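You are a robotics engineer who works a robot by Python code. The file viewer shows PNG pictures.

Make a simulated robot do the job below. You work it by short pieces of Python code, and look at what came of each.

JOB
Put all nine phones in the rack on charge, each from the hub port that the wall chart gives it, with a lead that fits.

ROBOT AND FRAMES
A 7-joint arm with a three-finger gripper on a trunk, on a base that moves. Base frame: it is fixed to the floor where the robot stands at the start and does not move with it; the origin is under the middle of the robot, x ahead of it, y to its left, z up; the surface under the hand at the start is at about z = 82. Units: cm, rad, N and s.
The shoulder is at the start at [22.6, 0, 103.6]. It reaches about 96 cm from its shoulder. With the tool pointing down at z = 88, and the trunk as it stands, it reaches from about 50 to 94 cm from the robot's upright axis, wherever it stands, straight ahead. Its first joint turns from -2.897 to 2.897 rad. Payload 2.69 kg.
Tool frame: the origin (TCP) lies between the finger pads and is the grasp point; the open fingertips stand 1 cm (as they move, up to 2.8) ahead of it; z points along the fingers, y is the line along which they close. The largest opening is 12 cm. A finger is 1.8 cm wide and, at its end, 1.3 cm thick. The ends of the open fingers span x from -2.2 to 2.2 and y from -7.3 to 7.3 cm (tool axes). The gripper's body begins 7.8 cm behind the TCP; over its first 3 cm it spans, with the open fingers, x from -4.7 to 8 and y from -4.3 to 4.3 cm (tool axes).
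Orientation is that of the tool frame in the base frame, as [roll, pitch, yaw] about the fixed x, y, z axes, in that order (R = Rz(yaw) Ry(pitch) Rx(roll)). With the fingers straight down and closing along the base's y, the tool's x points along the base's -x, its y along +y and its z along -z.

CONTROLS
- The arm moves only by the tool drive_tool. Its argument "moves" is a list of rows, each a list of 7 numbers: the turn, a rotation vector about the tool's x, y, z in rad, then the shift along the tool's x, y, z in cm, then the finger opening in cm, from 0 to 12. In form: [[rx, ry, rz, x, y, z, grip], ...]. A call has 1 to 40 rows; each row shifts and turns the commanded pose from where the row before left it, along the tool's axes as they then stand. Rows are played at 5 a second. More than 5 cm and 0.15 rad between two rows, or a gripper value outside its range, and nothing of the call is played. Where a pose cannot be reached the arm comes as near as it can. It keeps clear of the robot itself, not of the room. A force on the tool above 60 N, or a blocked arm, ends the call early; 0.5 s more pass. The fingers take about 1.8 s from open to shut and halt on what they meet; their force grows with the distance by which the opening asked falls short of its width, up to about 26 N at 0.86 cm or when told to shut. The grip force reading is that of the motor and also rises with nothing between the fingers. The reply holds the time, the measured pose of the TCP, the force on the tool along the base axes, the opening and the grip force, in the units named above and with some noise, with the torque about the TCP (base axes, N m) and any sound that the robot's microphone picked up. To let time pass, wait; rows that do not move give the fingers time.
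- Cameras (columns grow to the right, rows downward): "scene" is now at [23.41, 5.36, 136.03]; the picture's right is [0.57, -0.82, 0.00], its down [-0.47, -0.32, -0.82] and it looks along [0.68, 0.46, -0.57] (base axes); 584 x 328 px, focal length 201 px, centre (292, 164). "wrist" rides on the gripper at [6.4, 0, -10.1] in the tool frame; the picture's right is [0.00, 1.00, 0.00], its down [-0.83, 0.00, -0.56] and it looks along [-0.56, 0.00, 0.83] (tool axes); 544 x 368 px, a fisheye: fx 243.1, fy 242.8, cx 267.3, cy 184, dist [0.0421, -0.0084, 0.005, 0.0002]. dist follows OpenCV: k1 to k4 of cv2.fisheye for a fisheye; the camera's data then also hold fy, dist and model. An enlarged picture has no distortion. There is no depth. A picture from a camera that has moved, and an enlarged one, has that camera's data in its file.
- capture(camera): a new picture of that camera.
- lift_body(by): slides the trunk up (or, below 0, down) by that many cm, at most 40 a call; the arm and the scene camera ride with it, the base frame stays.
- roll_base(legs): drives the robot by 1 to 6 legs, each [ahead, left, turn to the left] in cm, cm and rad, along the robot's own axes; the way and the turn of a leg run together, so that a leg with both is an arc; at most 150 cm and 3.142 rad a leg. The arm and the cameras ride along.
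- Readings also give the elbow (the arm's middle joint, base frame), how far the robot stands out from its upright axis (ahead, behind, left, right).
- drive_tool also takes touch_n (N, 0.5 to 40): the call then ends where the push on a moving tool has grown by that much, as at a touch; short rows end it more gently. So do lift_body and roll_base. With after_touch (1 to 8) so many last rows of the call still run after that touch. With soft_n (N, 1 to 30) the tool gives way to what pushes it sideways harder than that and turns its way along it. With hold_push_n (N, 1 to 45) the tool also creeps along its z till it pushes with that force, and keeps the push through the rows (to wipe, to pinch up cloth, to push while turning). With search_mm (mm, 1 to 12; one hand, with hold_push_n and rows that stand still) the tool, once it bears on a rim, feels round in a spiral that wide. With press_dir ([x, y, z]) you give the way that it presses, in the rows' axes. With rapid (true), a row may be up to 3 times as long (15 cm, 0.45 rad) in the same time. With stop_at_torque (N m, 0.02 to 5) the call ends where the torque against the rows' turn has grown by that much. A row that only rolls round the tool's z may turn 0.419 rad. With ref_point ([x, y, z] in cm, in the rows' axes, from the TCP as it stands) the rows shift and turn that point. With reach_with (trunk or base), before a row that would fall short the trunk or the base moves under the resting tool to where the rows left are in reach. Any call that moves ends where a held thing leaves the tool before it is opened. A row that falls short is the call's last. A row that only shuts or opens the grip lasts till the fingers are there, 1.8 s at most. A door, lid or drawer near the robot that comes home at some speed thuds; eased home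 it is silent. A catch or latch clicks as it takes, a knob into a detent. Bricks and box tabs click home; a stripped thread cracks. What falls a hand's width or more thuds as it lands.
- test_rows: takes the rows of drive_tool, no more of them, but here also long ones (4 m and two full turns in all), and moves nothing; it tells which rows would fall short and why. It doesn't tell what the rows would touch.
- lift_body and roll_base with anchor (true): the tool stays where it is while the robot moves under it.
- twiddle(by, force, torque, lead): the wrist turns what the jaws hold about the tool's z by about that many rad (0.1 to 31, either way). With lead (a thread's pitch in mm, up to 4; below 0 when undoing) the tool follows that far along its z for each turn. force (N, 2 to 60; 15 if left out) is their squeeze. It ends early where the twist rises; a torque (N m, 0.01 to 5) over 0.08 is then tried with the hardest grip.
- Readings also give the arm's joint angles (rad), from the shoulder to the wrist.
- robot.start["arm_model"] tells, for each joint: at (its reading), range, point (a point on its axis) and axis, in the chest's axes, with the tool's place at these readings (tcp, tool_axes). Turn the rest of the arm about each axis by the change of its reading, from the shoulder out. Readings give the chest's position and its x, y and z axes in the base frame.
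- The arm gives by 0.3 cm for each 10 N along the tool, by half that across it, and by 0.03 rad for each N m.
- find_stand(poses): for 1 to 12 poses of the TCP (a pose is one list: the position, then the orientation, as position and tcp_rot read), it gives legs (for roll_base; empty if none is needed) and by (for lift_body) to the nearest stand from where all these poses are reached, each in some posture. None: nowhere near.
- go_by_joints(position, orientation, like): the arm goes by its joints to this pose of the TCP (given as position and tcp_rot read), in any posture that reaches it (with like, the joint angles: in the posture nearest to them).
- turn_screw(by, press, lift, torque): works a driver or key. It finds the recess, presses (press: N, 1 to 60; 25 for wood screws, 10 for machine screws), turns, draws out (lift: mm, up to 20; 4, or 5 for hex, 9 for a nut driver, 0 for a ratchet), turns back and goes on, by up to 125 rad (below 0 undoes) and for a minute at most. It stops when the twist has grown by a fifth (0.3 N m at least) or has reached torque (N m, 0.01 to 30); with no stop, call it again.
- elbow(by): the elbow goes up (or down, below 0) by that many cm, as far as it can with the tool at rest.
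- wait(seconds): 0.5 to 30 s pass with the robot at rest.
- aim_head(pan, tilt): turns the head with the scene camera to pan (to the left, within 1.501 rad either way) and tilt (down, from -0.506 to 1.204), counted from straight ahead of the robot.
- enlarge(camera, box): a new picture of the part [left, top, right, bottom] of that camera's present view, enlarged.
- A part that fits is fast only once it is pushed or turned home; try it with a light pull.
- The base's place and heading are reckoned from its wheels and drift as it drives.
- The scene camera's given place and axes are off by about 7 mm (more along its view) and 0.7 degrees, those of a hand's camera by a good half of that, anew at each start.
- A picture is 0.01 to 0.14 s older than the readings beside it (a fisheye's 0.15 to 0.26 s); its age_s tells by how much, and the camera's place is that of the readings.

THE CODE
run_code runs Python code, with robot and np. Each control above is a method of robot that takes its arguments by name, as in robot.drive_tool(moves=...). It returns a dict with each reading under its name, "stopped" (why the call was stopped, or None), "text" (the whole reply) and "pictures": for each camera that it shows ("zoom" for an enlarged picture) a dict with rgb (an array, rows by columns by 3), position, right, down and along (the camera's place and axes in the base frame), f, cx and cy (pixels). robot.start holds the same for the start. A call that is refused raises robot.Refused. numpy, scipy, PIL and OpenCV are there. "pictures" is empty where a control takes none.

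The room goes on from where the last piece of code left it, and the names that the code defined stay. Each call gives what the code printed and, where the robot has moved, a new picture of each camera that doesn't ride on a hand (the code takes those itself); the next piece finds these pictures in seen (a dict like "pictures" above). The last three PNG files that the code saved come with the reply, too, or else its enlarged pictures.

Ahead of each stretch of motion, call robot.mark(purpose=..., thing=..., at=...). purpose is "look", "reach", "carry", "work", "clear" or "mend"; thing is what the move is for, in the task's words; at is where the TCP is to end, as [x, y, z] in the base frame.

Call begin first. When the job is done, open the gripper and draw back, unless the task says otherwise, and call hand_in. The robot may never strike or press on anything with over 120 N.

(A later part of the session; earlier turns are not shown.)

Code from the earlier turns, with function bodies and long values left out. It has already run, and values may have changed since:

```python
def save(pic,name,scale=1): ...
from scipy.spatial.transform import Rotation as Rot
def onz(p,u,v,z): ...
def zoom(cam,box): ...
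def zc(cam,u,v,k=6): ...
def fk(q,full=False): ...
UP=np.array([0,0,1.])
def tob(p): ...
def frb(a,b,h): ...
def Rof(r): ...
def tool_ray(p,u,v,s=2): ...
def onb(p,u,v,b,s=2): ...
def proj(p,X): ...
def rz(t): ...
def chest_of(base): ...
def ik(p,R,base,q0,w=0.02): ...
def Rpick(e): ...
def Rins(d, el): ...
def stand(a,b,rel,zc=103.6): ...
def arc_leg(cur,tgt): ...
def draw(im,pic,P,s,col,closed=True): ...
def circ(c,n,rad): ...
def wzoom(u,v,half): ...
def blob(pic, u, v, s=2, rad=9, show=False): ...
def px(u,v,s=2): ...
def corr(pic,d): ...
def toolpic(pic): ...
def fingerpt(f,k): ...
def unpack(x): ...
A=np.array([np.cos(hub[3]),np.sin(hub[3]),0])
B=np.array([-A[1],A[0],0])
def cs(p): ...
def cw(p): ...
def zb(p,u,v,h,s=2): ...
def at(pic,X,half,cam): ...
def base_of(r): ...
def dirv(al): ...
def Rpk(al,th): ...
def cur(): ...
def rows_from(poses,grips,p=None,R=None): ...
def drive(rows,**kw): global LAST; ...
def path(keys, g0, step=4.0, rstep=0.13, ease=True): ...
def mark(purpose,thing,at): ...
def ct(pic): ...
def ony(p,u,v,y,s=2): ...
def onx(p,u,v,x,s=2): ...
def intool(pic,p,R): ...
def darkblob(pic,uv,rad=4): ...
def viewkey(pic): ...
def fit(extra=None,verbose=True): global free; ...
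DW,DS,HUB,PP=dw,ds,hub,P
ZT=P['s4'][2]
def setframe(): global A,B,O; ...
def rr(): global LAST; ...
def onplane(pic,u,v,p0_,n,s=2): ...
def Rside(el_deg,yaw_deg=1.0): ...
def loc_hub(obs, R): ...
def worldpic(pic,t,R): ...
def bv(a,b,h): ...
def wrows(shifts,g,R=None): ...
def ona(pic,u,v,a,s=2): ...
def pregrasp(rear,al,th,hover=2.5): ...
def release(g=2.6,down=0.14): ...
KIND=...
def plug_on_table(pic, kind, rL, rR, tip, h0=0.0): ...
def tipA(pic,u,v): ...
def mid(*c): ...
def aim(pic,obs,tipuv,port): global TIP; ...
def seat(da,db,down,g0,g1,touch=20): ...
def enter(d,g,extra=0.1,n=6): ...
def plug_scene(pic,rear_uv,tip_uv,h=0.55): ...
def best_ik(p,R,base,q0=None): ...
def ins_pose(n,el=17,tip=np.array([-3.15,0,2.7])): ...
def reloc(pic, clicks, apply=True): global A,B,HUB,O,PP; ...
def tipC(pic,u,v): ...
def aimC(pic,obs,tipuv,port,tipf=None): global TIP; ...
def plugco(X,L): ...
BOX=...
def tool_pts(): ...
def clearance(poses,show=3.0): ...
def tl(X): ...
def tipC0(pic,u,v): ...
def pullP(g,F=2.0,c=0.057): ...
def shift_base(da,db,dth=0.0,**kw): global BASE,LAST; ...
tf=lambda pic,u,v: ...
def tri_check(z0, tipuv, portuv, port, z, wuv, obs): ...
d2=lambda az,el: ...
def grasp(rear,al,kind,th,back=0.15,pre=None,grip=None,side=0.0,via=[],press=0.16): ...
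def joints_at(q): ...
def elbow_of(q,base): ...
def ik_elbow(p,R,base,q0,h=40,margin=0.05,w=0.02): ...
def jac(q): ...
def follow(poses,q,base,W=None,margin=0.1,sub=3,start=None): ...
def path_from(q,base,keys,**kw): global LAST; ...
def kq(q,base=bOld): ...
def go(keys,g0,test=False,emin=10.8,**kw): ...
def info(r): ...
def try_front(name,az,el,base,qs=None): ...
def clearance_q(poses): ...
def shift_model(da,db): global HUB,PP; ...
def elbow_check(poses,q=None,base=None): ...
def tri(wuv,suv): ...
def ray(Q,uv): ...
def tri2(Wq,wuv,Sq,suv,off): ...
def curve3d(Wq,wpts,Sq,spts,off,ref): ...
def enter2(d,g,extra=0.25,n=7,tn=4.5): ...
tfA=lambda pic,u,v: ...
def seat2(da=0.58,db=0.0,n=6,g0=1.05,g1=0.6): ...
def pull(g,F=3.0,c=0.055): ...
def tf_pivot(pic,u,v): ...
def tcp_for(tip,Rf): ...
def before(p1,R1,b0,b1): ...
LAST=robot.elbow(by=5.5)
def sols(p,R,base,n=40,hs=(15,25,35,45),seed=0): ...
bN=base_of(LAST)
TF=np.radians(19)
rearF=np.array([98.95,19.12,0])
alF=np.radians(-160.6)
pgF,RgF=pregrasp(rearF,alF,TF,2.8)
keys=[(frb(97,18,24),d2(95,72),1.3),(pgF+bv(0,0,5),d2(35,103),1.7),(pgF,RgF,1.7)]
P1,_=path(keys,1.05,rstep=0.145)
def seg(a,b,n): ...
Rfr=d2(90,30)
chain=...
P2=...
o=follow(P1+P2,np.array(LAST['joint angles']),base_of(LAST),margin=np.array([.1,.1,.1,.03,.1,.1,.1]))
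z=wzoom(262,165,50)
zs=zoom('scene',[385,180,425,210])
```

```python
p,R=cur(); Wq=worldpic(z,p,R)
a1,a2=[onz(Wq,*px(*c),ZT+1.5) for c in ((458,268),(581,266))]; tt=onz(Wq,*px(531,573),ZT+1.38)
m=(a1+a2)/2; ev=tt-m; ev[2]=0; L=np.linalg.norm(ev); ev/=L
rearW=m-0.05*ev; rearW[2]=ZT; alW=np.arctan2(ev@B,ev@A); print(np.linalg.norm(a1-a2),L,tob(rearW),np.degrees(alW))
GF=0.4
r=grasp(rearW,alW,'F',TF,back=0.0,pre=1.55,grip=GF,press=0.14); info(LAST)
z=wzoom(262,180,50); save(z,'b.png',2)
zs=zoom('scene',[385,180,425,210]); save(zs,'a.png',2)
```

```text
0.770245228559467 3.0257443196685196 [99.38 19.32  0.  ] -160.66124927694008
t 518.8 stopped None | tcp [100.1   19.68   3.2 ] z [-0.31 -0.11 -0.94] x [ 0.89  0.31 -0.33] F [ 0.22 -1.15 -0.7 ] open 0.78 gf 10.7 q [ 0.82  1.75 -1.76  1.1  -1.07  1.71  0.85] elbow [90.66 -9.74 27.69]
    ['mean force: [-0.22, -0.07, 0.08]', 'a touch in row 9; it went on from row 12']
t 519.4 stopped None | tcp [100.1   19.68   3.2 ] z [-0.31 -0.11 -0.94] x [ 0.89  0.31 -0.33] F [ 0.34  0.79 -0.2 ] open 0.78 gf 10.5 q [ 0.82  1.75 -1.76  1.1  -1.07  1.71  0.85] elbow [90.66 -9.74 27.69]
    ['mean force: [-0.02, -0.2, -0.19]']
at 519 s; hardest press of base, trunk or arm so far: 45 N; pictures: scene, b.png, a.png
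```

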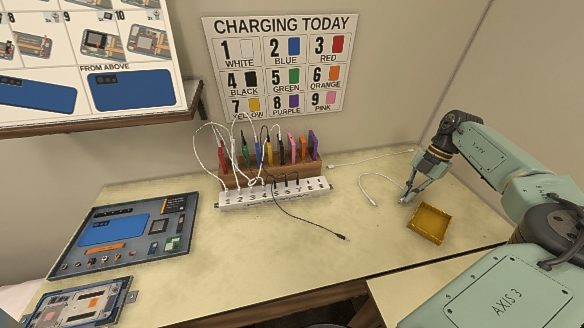

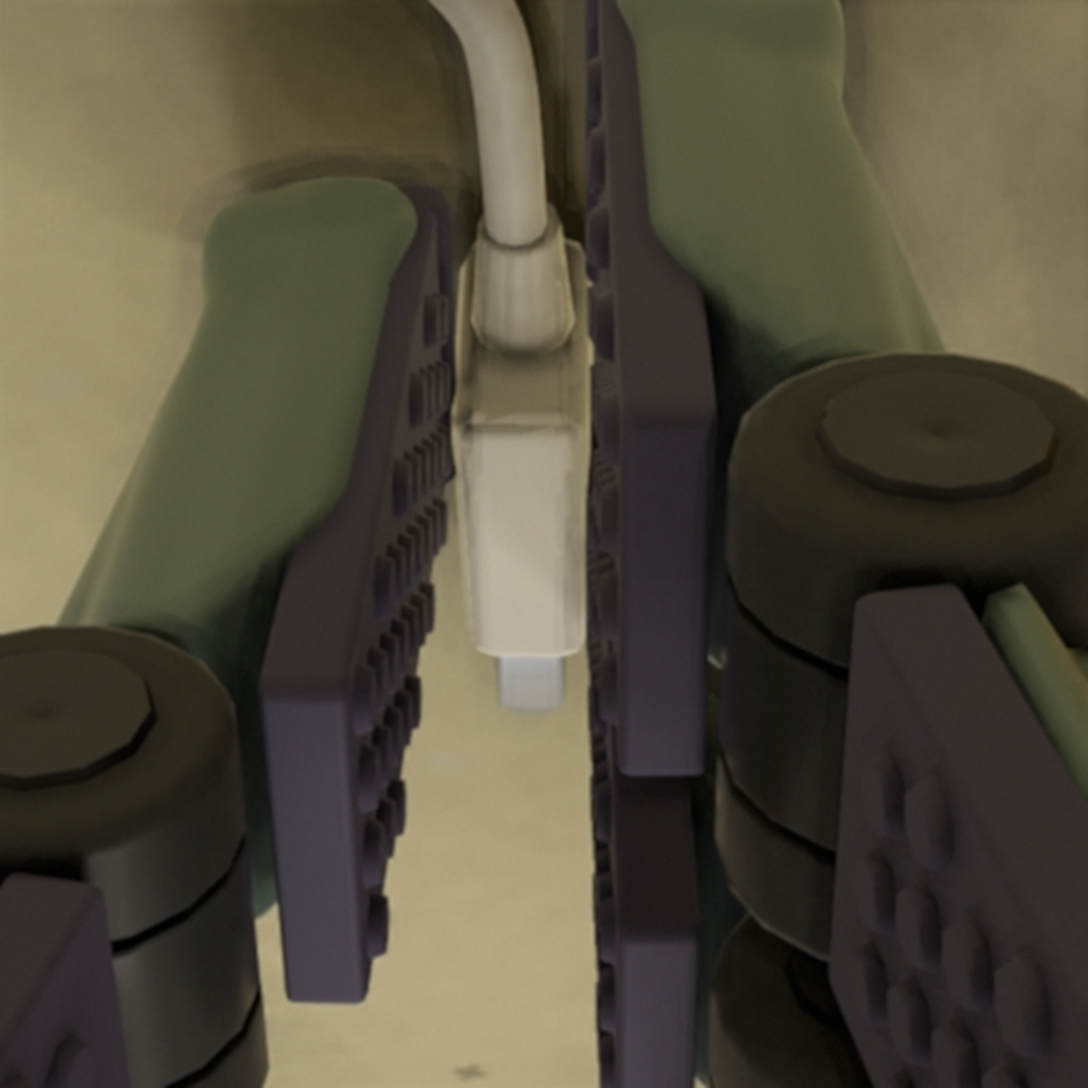

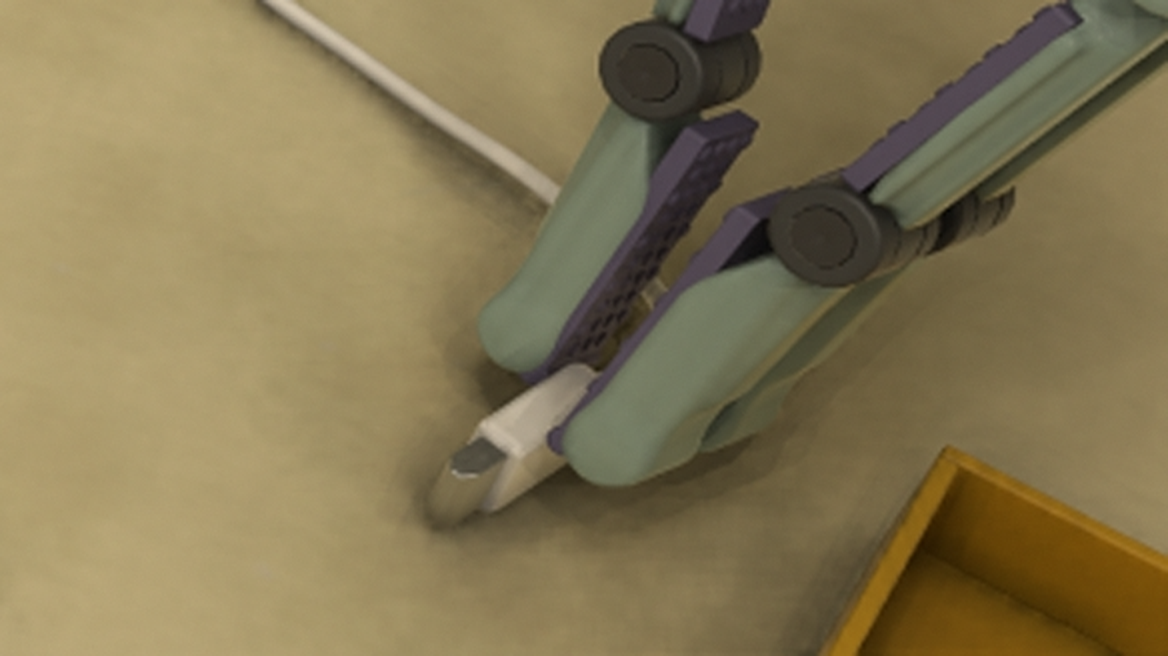

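```python
p,R=cur(); Wq=worldpic(z,p,R); zt0=p[2]-(2.17*np.sin(TF)+2.72*np.cos(TF))
edge=onz(Wq,*px(531,711),zt0+1.38); TIPedge=R.T@(edge-p); TIP=R.T@(edge-0.58*UP-p); print(TIPedge,TIP)
Rfr=d2(90,30)
hov=PP['h8']+1.2*UP-Rfr@TIP; print(tob(hov))
mark('carry','big plug of the white lead to hub port 8',hov)
k1=[(p+bv(-0.5,0.2,3.5),d2(22,106),GF),(frb(96,19.5,19),d2(40,82),GF),(frb(92,15,37.5),d2(60,55),GF)]
go(k1,GF,step=2.2,rstep=0.08,emin=14); rr()
zs=zoom('scene',[300,60,480,240]); save(zs,'a.png',2)
w=zoom('wrist',[130,60,370,300]); save(w,'c.png',2)
```

```text
[-2.96  0.01  3.04] [-2.77  0.01  3.59]
[69.31 29.28  8.81]
clearance {'table': (1.0, 0), 'tray': (0.2, 0)} of 19
 elbow min h 28.3 (row 0) max a 91 end [ 84.39 -28.99  40.51] q [ 1.41  2.06 -0.94  1.8  -1.21  1.45  0.53] min limit gap [1.45 0.08 0.82 0.76 1.64 0.29 2.15] err 0.01
 elbow min h 28.3 (row 0) max a 91 end [ 88.76 -24.94  34.46] q [ 1.23  1.86 -0.81  1.8  -1.42  1.7   0.6 ] min limit gap [1.63 0.3  0.82 0.76 1.44 0.29 2.13] err 0.01
19 rows; test: every row is in reach
t 523.5 stopped None | tcp [91.83 14.82 37.55] z [ 0.29  0.49 -0.82] x [0.41 0.71 0.57] F [-0.24  0.21 -0.4 ] open 0.78 gf 11.1 q [ 1.32  1.95 -0.87  1.81 -1.32  1.59  0.57] elbow [ 86.96 -27.39  37.18]
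at 525 s; hardest press of base, trunk or arm so far: 45 N; pictures: scene, a.png, c.png
```

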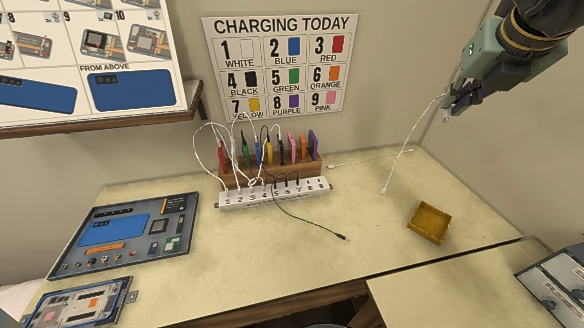

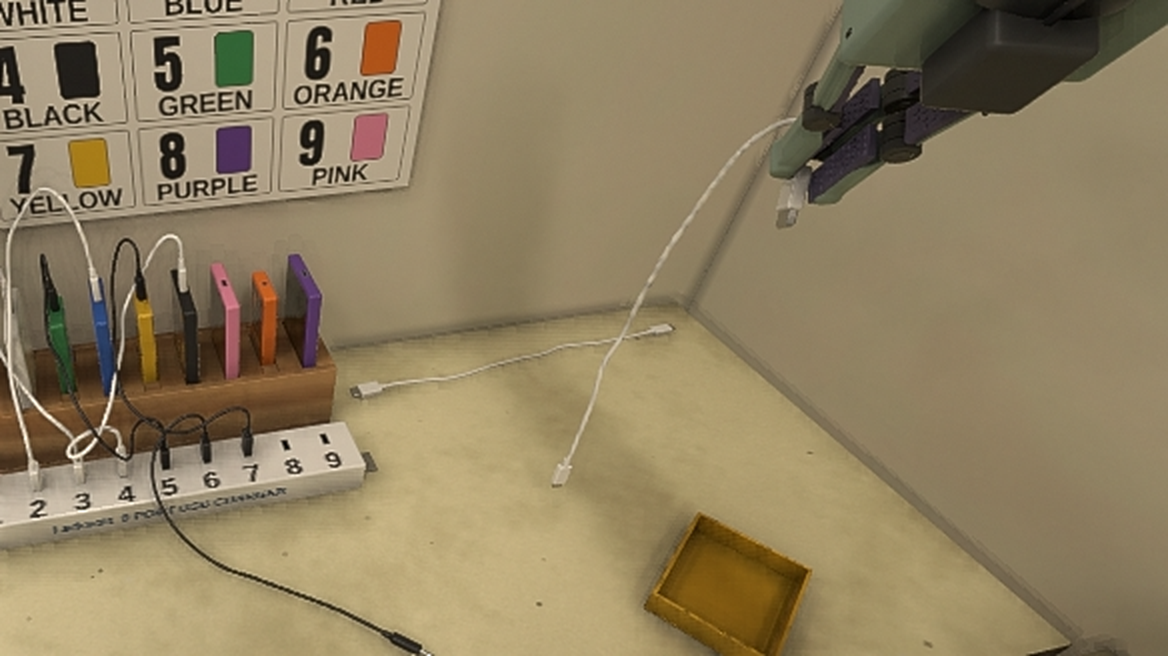

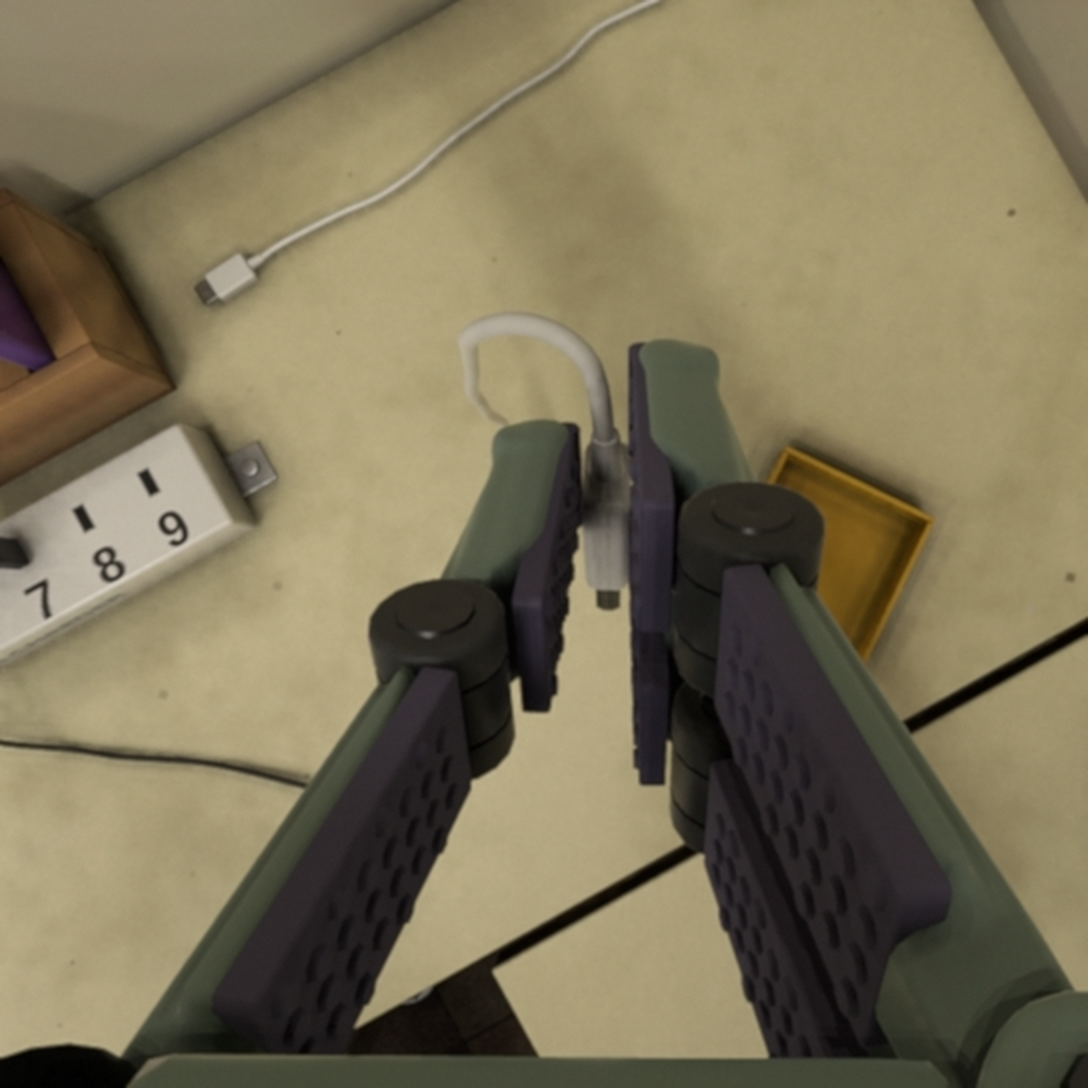

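```python
zc_=zoom('scene',[365,172,410,215]); save(zc_,'a.png',2)
w=zoom('wrist',[200,110,310,220]); save(w,'c.png',2)
print(tob(cs(zc_)['position']))
```

```text
[ 53.78 -13.77  52.9 ]
at 526 s; hardest press of base, trunk or arm so far: 45 N; pictures: a.png, c.png
```

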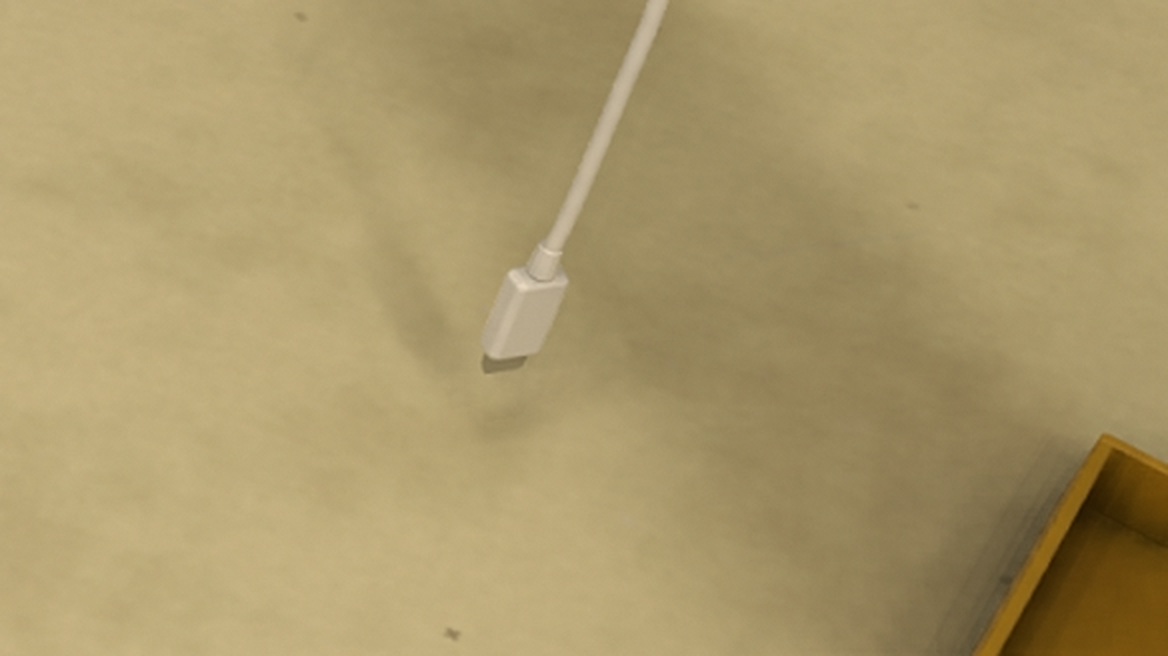

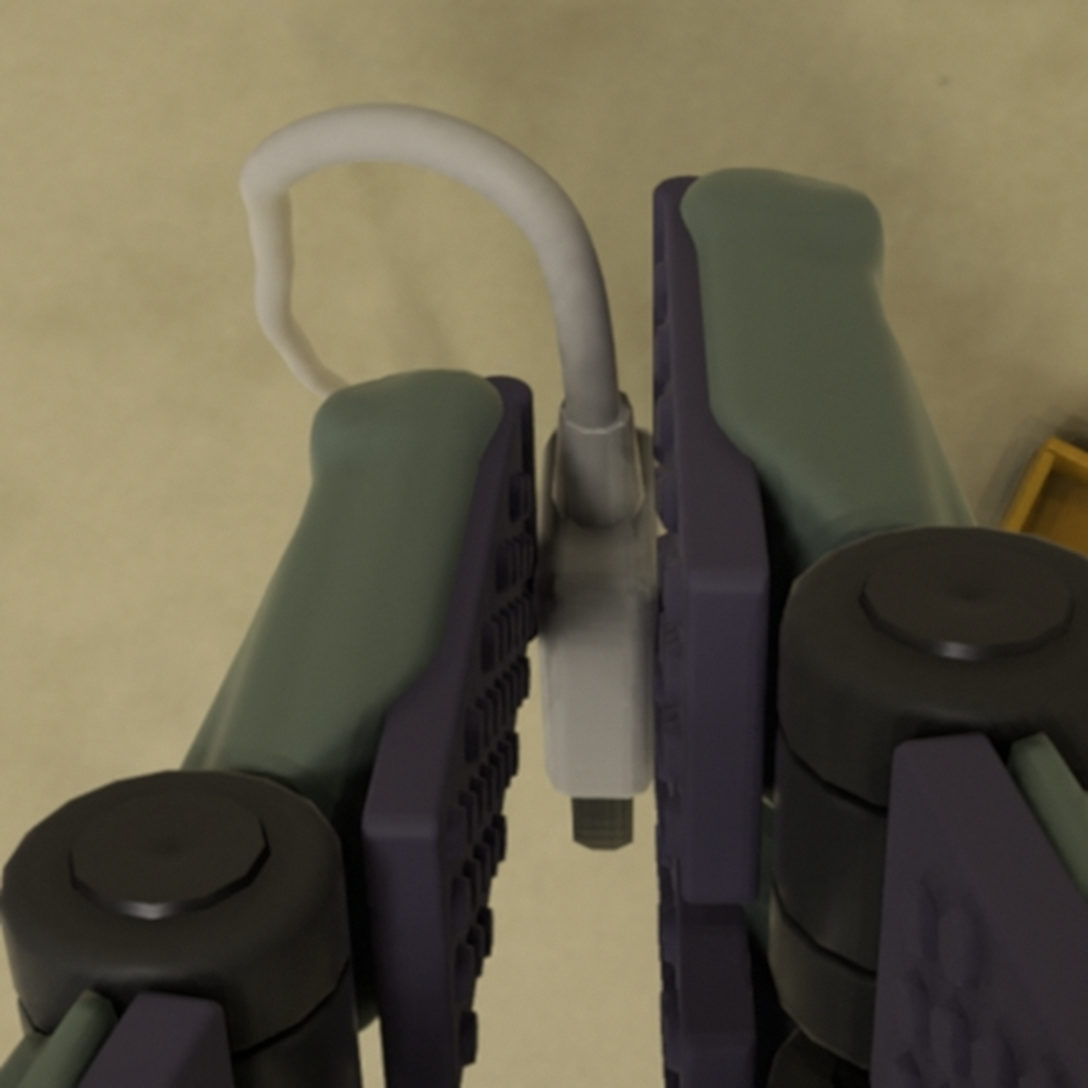

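```python
Sq=cs(zc_); u1=zb(Sq,522,289,4.2); u2=zb(Sq,568,281,4.2); print(u1,u2,np.degrees(np.arctan2(*(u2-u1)[1::-1])),np.linalg.norm(u2-u1))
u1=zb(Sq,484,374,1.3); u2=zb(Sq,525,365,1.3); print(u1,u2,np.degrees(np.arctan2(*(u2-u1)[1::-1])),np.linalg.norm(u2-u1))
print(zb(Sq,500,420,0))
```

```text
[91.44 21.3   4.2 ] [92.51 21.29  4.2 ] -0.5615192930489328 1.0622577117925915
[91.56 21.39  1.3 ] [92.56 21.43  1.3 ] 1.871340878458911 1.0003746047890094
[92.16 21.04  0.  ]
at 526 s; hardest press of base, trunk or arm so far: 45 N; pictures: none, as the robot has not moved
```

```python
go([(frb(92.5,13.8,37.5),d2(98,55),GF)],GF,step=2.2,rstep=0.075,emin=14); rr()
zc_=zoom('scene',[360,175,405,218]); save(zc_,'a.png',2)
k2=[(frb(89,16.6,33),d2(98,53),GF),(frb(82.5,21.7,23),d2(96,46),GF),(frb(75,26.5,14.5),d2(92,36),GF),(hov+bv(0.8,-0.4,1.6),d2(90,31),GF),(hov,Rfr,GF)]
rows=go(k2,GF,step=2.2,rstep=0.08,test=True)
```

```text
clearance {} of 11
 elbow min h 31.4 (row 10) max a 90 end [ 89.78 -24.97  31.44] q [ 1.22  1.77 -0.79  1.61 -1.15  1.72 -0.14] min limit gap [1.54 0.22 1.7  0.76 1.55 0.29 2.47] err 0.01
 elbow min h 31.4 (row 10) max a 90 end [ 89.78 -24.97  31.44] q [ 1.22  1.77 -0.79  1.61 -1.15  1.72 -0.14] min limit gap [1.54 0.22 1.7  0.76 1.55 0.29 2.47] err 0.01
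11 rows; test: every row is in reach
t 528.0 stopped None | tcp [92.6  13.81 37.58] z [-0.08  0.57 -0.82] x [-0.11  0.81  0.58] F [-0.02  0.22 -0.7 ] open 0.78 gf 10.3 q [ 1.23  1.77 -0.79  1.61 -1.14  1.71 -0.14] elbow [ 89.49 -25.05  31.47]
clearance {'hub': (2.1, 20)} of 21
 elbow min h 9.2 (row 20) max a 91 end [ 89.71 -18.74   9.22] q [ 1.08  1.21 -1.49  2.5  -2.44  1.12  0.78] min limit gap [1.63 0.4  1.08 0.07 0.43 0.31 2.22] err 0.01
 elbow min h 9.2 (row 20) max a 91 end [ 89.71 -18.74   9.22] q [ 1.08  1.21 -1.49  2.5  -2.44  1.12  0.78] min limit gap [1.63 0.4  1.08 0.07 0.43 0.31 2.22] err 0.01
21 rows; test: every row is in reach
at 529 s; hardest press of base, trunk or arm so far: 45 N; pictures: scene, a.png
```

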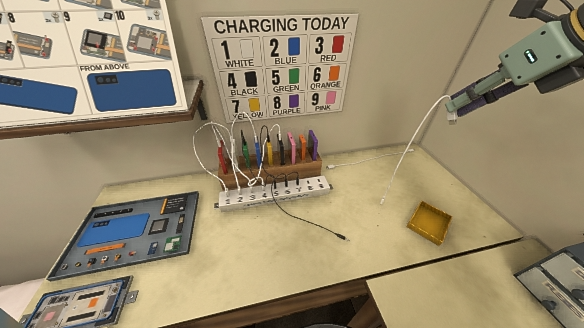

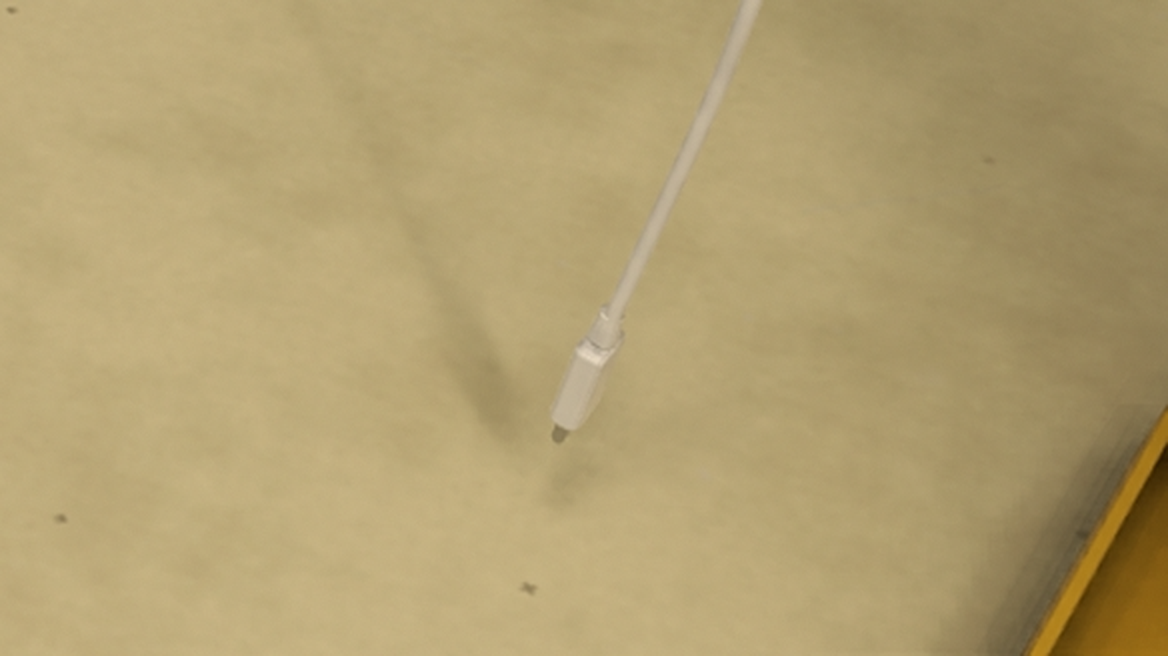

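```python
q0=np.array(LAST['joint angles']); bN=base_of(LAST); MG=np.array([.1,.1,.1,.03,.1,.1,.1])
def endE(keys):
    P,_=path(keys,GF,step=2.2,rstep=0.08); P=P+[(hov+bv(0,-0.5,-2.2),Rfr)]
    o=follow(P,q0,bN,margin=MG); E=np.array([x[1] for x in o]); Q=np.array([x[0] for x in o])
    return len(P),np.round(E[:,2].min(),1),Q[-1],np.round(np.abs(Q).max(0),2),round(max(x[2] for x in o),2)
for (a1_,e1),(a2_,e2),(a3_,e3) in [((98,53),(96,46),(92,36)),((95,45),(85,32),(88,28)),((95,40),(90,20),(90,20)),((95,58),(90,62),(90,50)),((92,58),(70,60),(75,45)),((92,50),(70,40),(78,32)),((100,50),(115,40),(105,30)),((98,45),(115,25),(105,25))]:
    kk=[(frb(89,16.6,33),d2(a1_,e1),GF),(frb(82.5,21.7,23),d2(a2_,e2),GF),(frb(75,26.5,14.5),d2(a3_,e3),GF),(hov+bv(0.8,-0.4,1.6),d2(90,31),GF),(hov,Rfr,GF)]
    print((a1_,e1),(a2_,e2),(a3_,e3),*endE(kk))
for pts in [[(89,16.6,33),(84,23,20),(80,27,12)],[(89,16.6,33),(79,25,27),(72,30,20)],[(89,16.6,32),(86,21,16),(80,26,10)]]:
    kk=[(frb(*pts[0]),d2(98,53),GF),(frb(*pts[1]),d2(96,46),GF),(frb(*pts[2]),d2(92,36),GF),(hov+bv(0.8,-0.4,1.6),d2(90,31),GF),(hov,Rfr,GF)]
    print(pts,*endE(kk))
```

```text
(98, 53) (96, 46) (92, 36) 22 7.7 [ 1.12  1.17 -1.56  2.51 -2.5   1.09  0.77] [1.23 1.76 1.56 2.51 2.5  1.69 0.78] 0.01
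(95, 45) (85, 32) (88, 28) 22 7.1 [ 1.12  1.15 -1.56  2.51 -2.5   1.1   0.75] [1.33 1.75 1.56 2.51 2.5  1.68 0.77] 0.01
(95, 40) (90, 20) (90, 20) 22 2.5 [ 1.11  1.   -1.5   2.51 -2.49  1.19  0.62] [1.37 1.74 1.5  2.51 2.49 1.67 0.65] 0.01
(95, 58) (90, 62) (90, 50) 23 11.5 [ 1.12  1.29 -1.6   2.51 -2.51  1.02  0.88] [1.23 1.77 1.6  2.51 2.51 1.7  0.89] 0.01
(92, 58) (70, 60) (75, 45) 23 16.4 [ 1.11  1.43 -1.65  2.51 -2.55  0.94  1.02] [1.23 1.84 1.65 2.51 2.55 1.7  1.08] 0.01
(92, 50) (70, 40) (78, 32) 22 13.9 [ 1.11  1.36 -1.62  2.51 -2.53  0.98  0.94] [1.31 1.76 1.62 2.51 2.53 1.68 1.03] 0.01
(100, 50) (115, 40) (105, 30) 22 2.7 [ 1.11  1.01 -1.51  2.51 -2.49  1.18  0.63] [1.23 1.76 1.51 2.51 2.49 1.69 0.65] 0.01
(98, 45) (115, 25) (105, 25) 22 0.6 [ 1.1   0.94 -1.48  2.51 -2.49  1.23  0.56] [1.26 1.75 1.48 2.51 2.49 1.68 0.6 ] 0.01
[(89, 16.6, 33), (84, 23, 20), (80, 27, 12)] 23 5.8 [ 1.12  1.11 -1.54  2.51 -2.49  1.12  0.71] [1.23 1.76 1.54 2.51 2.49 1.69 0.73] 0.01
[(89, 16.6, 33), (79, 25, 27), (72, 30, 20)] 23 11.5 [ 1.12  1.28 -1.6   2.51 -2.51  1.02  0.87] [1.23 1.76 1.6  2.51 2.51 1.69 0.88] 0.01
[(89, 16.6, 32), (86, 21, 16), (80, 26, 10)] 24 4.2 [ 1.11  1.06 -1.52  2.51 -2.49  1.16  0.67] [1.3  1.76 1.52 2.51 2.49 1.69 0.69] 0.01
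at 529 s; hardest press of base, trunk or arm so far: 45 N; pictures: none, as the robot has not moved
```

```python
res=[]
for az2 in (55,65):
  for e2 in (62,70):
    for e3 in (48,60):
      for az3 in (60,72):
        for (pA,pB) in [((81,22.5,25),(73.5,27.5,17)),((80,22,27),(72,27,19))]:
            kk=[(frb(88,17.3,32),d2(95,59),GF),(frb(*pA),d2(az2,e2),GF),(frb(*pB),d2(az3,e3),GF),(hov+bv(0.5,-0.3,2.2),d2(88,33),GF),(hov,Rfr,GF)]
            r_=endE(kk); res.append((r_[1],r_[0],az2,e2,az3,e3,pA,r_[3],r_[4],kk))
for r_ in sorted(res,key=lambda x:-x[0])[:12]: print(r_[:9])
print('...')
for r_ in sorted(res,key=lambda x:x[1])[:6]: print(r_[:9])
```

```text
(np.float64(23.1), 28, 65, 70, 60, 48, (80, 22, 27), array([1.23, 2.06, 1.71, 2.51, 2.62, 1.7 , 1.45]), np.float64(0.01))
(np.float64(23.0), 29, 55, 62, 60, 48, (80, 22, 27), array([1.23, 2.06, 1.71, 2.51, 2.62, 1.7 , 1.46]), np.float64(0.01))
(np.float64(23.0), 30, 55, 70, 60, 48, (80, 22, 27), array([1.23, 2.06, 1.71, 2.51, 2.62, 1.7 , 1.45]), np.float64(0.01))
(np.float64(22.8), 30, 55, 70, 60, 48, (81, 22.5, 25), array([1.23, 2.03, 1.71, 2.51, 2.61, 1.7 , 1.44]), np.float64(0.01))
(np.float64(22.6), 27, 65, 62, 60, 48, (80, 22, 27), array([1.23, 2.04, 1.7 , 2.51, 2.61, 1.7 , 1.45]), np.float64(0.01))
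(np.float64(22.4), 29, 55, 62, 60, 48, (81, 22.5, 25), array([1.22, 2.  , 1.7 , 2.51, 2.61, 1.7 , 1.44]), np.float64(0.01))
(np.float64(22.3), 27, 65, 70, 60, 48, (81, 22.5, 25), array([1.23, 2.  , 1.7 , 2.51, 2.61, 1.7 , 1.44]), np.float64(0.01))
(np.float64(21.8), 27, 65, 62, 60, 48, (81, 22.5, 25), array([1.23, 1.98, 1.7 , 2.51, 2.6 , 1.7 , 1.43]), np.float64(0.01))
(np.float64(21.7), 31, 55, 70, 60, 60, (80, 22, 27), array([1.23, 2.06, 1.7 , 2.51, 2.6 , 1.7 , 1.29]), np.float64(0.01))
(np.float64(21.7), 29, 65, 70, 60, 60, (80, 22, 27), array([1.23, 2.06, 1.7 , 2.51, 2.6 , 1.7 , 1.29]), np.float64(0.01))
(np.float64(21.5), 31, 55, 62, 60, 60, (80, 22, 27), array([1.23, 2.06, 1.69, 2.51, 2.6 , 1.7 , 1.29]), np.float64(0.01))
(np.float64(21.3), 31, 55, 70, 60, 60, (81, 22.5, 25), array([1.22, 2.03, 1.69, 2.51, 2.59, 1.7 , 1.28]), np.float64(0.01))
...
(np.float64(19.0), 25, 65, 62, 72, 48, (81, 22.5, 25), array([1.23, 1.94, 1.67, 2.51, 2.57, 1.7 , 1.16]), np.float64(0.01))
(np.float64(19.8), 25, 65, 62, 72, 48, (80, 22, 27), array([1.23, 1.97, 1.68, 2.51, 2.58, 1.7 , 1.19]), np.float64(0.01))
(np.float64(19.4), 25, 65, 70, 72, 48, (81, 22.5, 25), array([1.23, 1.97, 1.67, 2.51, 2.57, 1.7 , 1.17]), np.float64(0.01))
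(np.float64(20.2), 25, 65, 70, 72, 48, (80, 22, 27), array([1.23, 2.01, 1.68, 2.51, 2.58, 1.7 , 1.19]), np.float64(0.01))
(np.float64(19.6), 27, 55, 62, 72, 48, (81, 22.5, 25), array([1.22, 2.  , 1.68, 2.51, 2.58, 1.7 , 1.17]), np.float64(0.01))
(np.float64(20.3), 27, 55, 62, 72, 48, (80, 22, 27), array([1.23, 2.04, 1.68, 2.51, 2.58, 1.7 , 1.19]), np.float64(0.01))
at 529 s; hardest press of base, trunk or arm so far: 45 N; pictures: none, as the robot has not moved
```

```python
k2=[(frb(88,17.3,32),d2(95,59),GF),(frb(80.5,22.3,26),d2(65,62),GF),(frb(72.5,27,18),d2(66,48),GF),(hov+bv(0.5,-0.3,2.2),d2(88,33),GF),(hov,Rfr,GF)]
go(k2,GF,step=2.2,rstep=0.08,emin=17); rr()
z=wzoom(262,195,60); save(z,'b.png',2)
zs=zoom('scene',[270,150,410,250]); save(zs,'a.png',2)
w=robot.capture(camera='wrist')['pictures']['wrist']; save(w,'c.png',2)
```

```text
clearance {'hub': (2.1, 24)} of 25
 elbow min h 22.8 (row 24) max a 92 end [ 91.89 -19.28  22.83] q [ 1.08  1.61 -1.62  2.5  -2.51  0.87  1.16] min limit gap [1.64 0.2  0.94 0.07 0.35 0.31 1.68] err 0.01
 elbow min h 18.5 (row 24) max a 92 end [ 91.76 -19.4   18.47] q [ 1.09  1.48 -1.58  2.5  -2.47  0.94  1.03] min limit gap [1.64 0.31 0.98 0.07 0.39 0.31 1.72] err 0.01
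25 rows; test: every row is in reach
t 534.9 stopped None | tcp [68.94 29.25  8.74] z [-0.    0.86 -0.5 ] x [0.   0.5  0.86] F [0.29 0.29 0.2 ] open 0.78 gf 10.3 q [ 1.08  1.53 -1.6   2.5  -2.49  0.91  1.08] elbow [ 91.98 -19.36  19.9 ]
at 535 s; hardest press of base, trunk or arm so far: 45 N; pictures: scene, b.png, a.png, c.png
```

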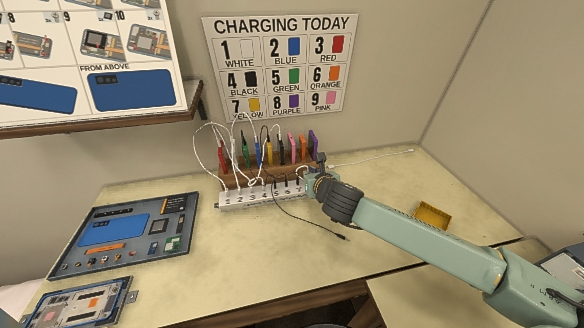

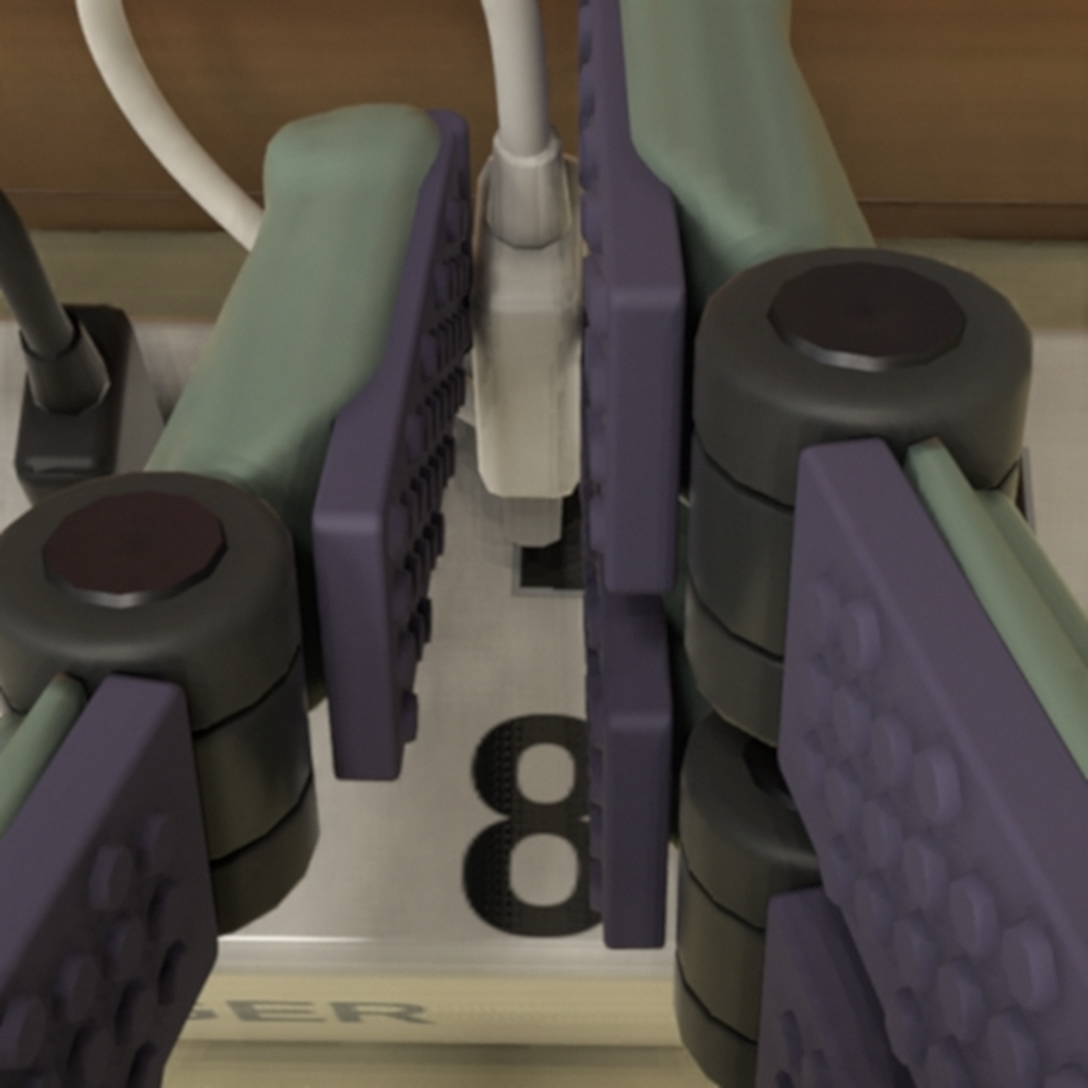

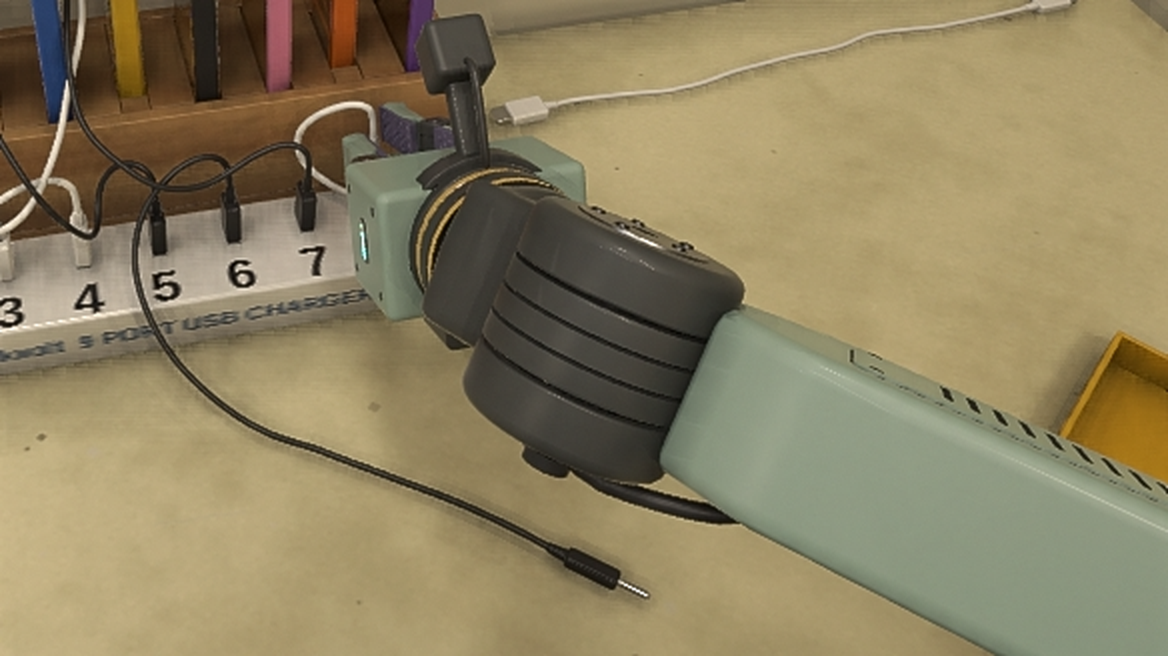

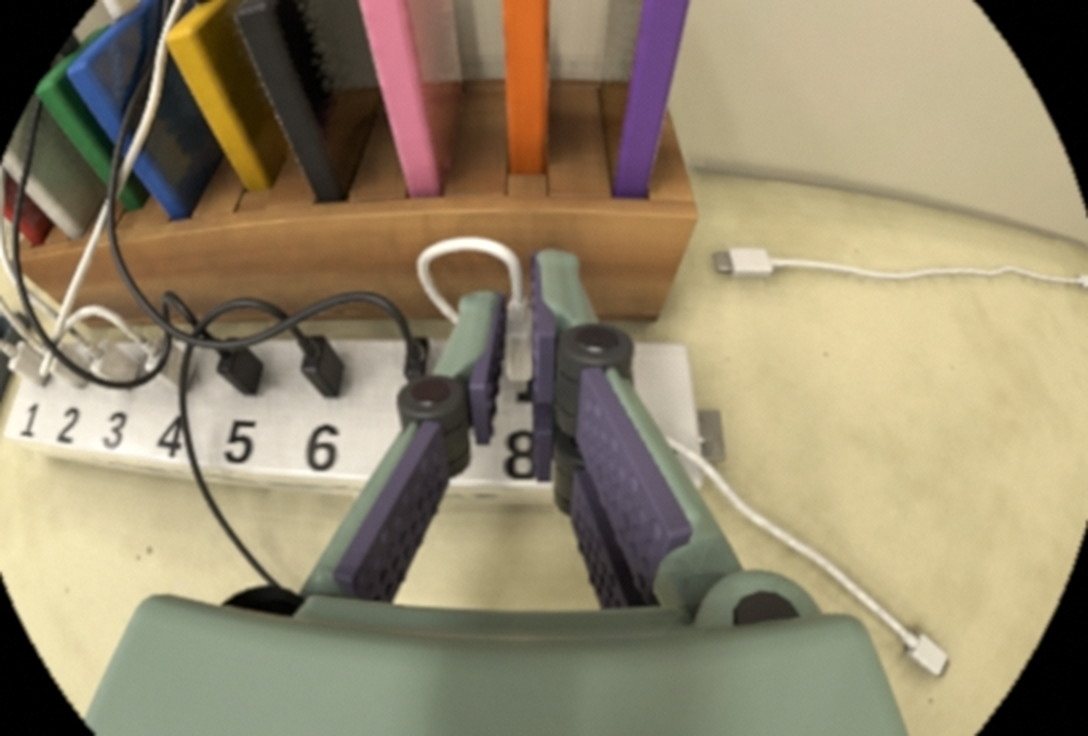

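```python
p,R=cur()
z2=zoom('wrist',[245,170,295,220]); save(z2,'b.png',2)
z3=zoom('wrist',[300,170,380,250]); save(z3,'a.png',2)
Wq=worldpic(z,p,R); Wf=worldpic(w,p,R)
print('port near-left corner',zb(Wq,513,596,3.41),' expected',tob(PP['h8'])+np.array([-0.34,-0.72,0]))
for uv in [(250,235),(465,412)]: print(uv,zb(Wq,*uv,3.56),zb(Wq,*uv,4.5))
for uv in [(665,437),(700,457)]: print(uv,zb(Wf,*uv,3.56))
for uv in [(745,510),(830,565),(912,640),(942,668)]: print(uv,zb(Wf,*uv,0.3))
print('tip edge',tob(p+R@TIPedge),(proj(Wq,p+R@TIPedge)+.5)*2-.5)
```

```text
port near-left corner [68.74 30.42  3.41]  expected [68.98 30.28  3.41]
(250, 235) [66.28 33.85  3.56] [66.46 33.28  4.5 ]
(465, 412) [68.29 32.07  3.56] [68.36 31.6   4.5 ]
(665, 437) [74.09 29.09  3.56]
(700, 457) [75.34 28.31  3.56]
(745, 510) [78.31 26.78  0.3 ]
(830, 565) [82.22 24.01  0.3 ]
(912, 640) [86.53 19.84  0.3 ]
(942, 668) [88.39 18.05  0.3 ]
tip edge [68.96 30.38  4.66] [534.91 541.9 ]
at 535 s; hardest press of base, trunk or arm so far: 45 N; pictures: b.png, a.png
```

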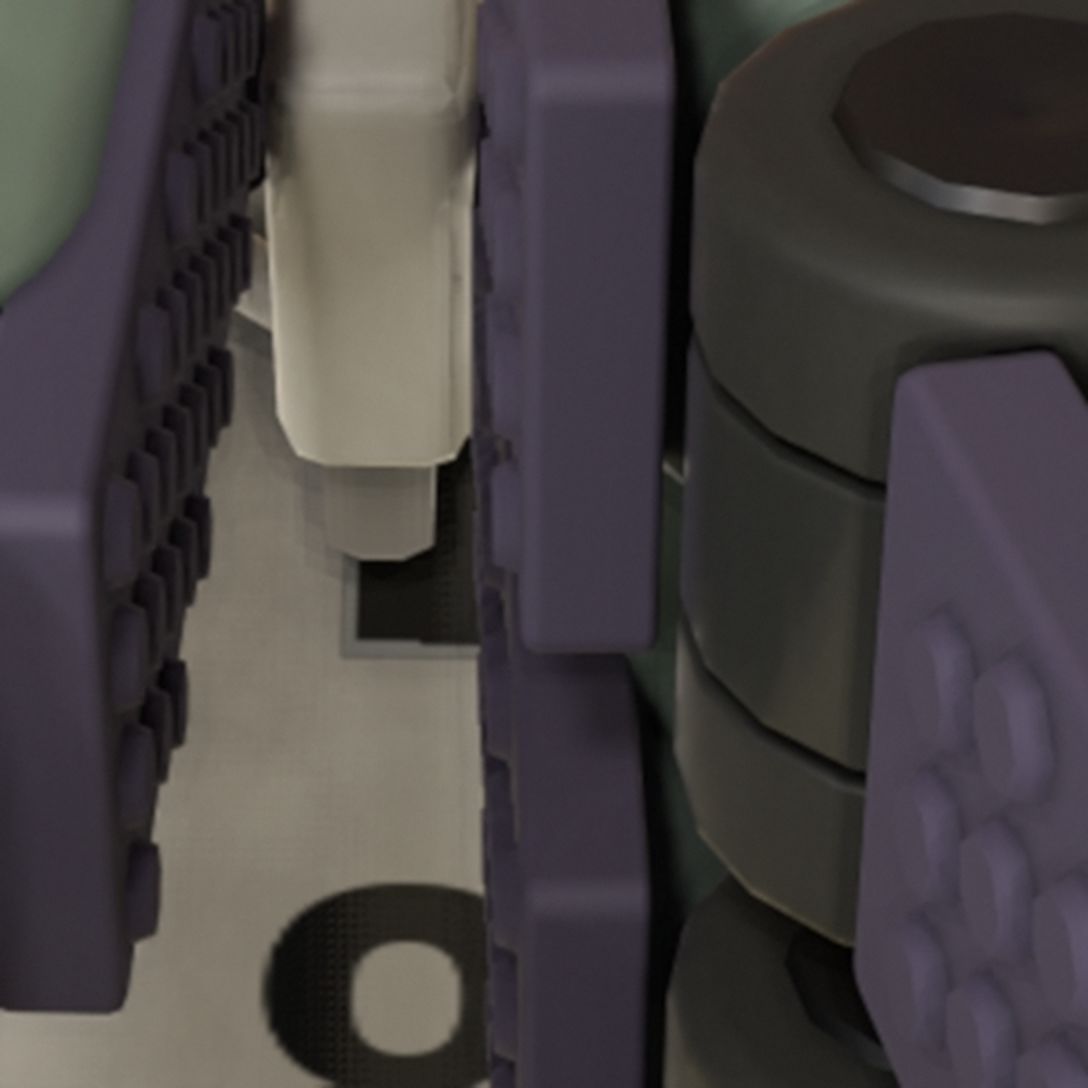

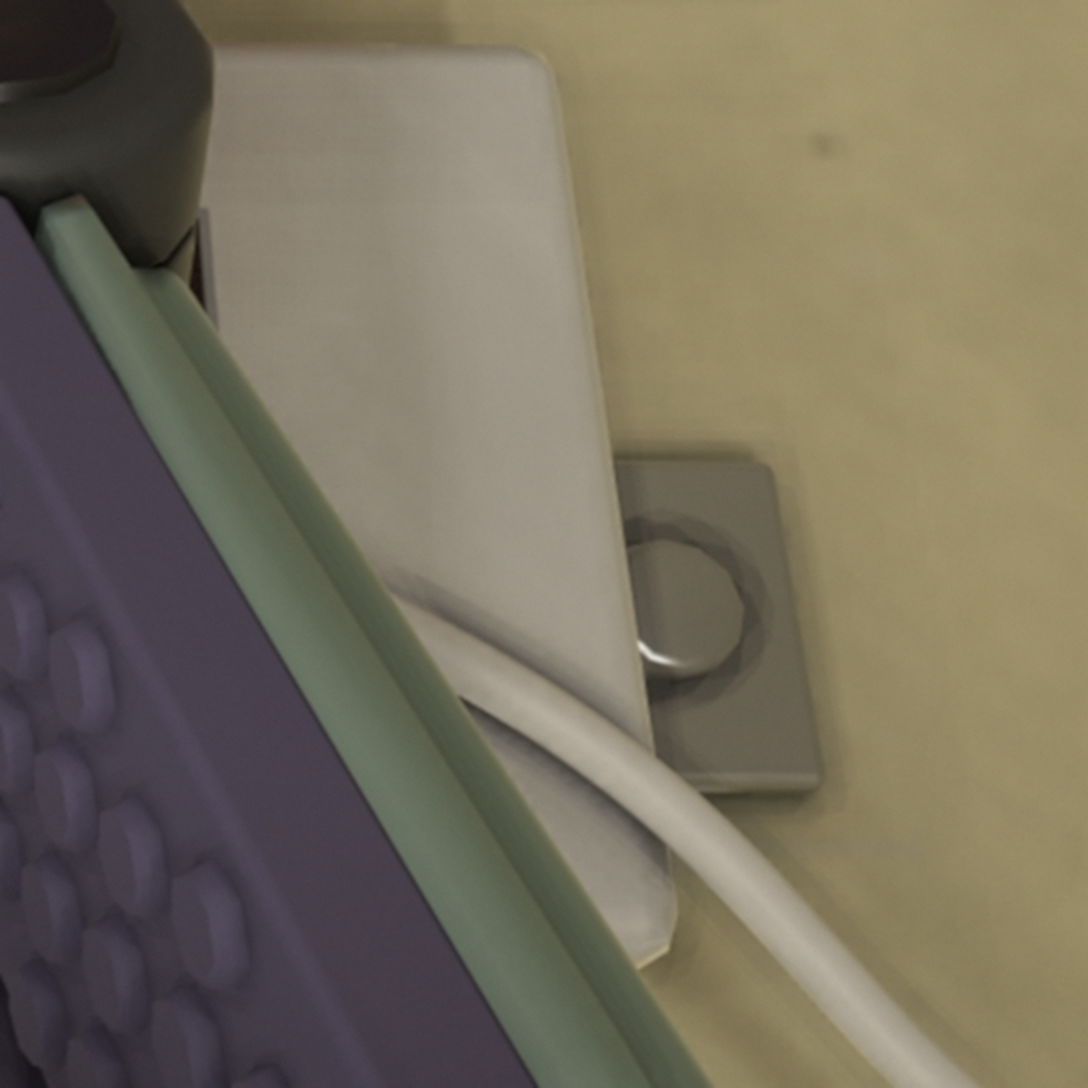

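```python
p,R=cur()
mark('work','ease the lead off hub port 8',p+bv(0.7,0.6,-0.9))
drive(wrows([(0.35,-0.4,-0.25),(0.33,-0.25,-0.35),(0,0,-0.2),(0,0,-0.13),(0,0.2,0),(0,0.4,0),(0,0.4,0),(0,0.27,0),(0,0,0)],GF),touch_n=3.0); rr(); info(LAST)
z=wzoom(262,190,40); save(z,'b.png',2)
z3=zoom('wrist',[300,170,380,250]); save(z3,'a.png',2)
```

```text
t 536.9 stopped stopped in row 5: the force on the tool changed by as much as was asked; the commanded pose now lies on the row's line, as far along as the tool got | tcp [69.88 28.39  8.09] z [-0.    0.87 -0.5 ] x [0.   0.5  0.87] F [ 0.41 -0.69  1.1 ] open 0.78 gf 10.8 q [ 1.13  1.51 -1.62  2.51 -2.5   0.89  1.06] elbow [ 91.73 -20.71  19.52]
t 537.4 stopped None | tcp [69.86 28.39  8.1 ] z [-0.01  0.86 -0.5 ] x [-0.    0.5   0.86] F [0.7  0.77 1.3 ] open 0.78 gf 10.3 q [ 1.13  1.52 -1.62  2.51 -2.49  0.89  1.06] elbow [ 91.73 -20.71  19.52]
    ['mean force: [0.25, 0.07, 1.32]']
at 537 s; hardest press of base, trunk or arm so far: 45 N; pictures: scene, b.png, a.png
```

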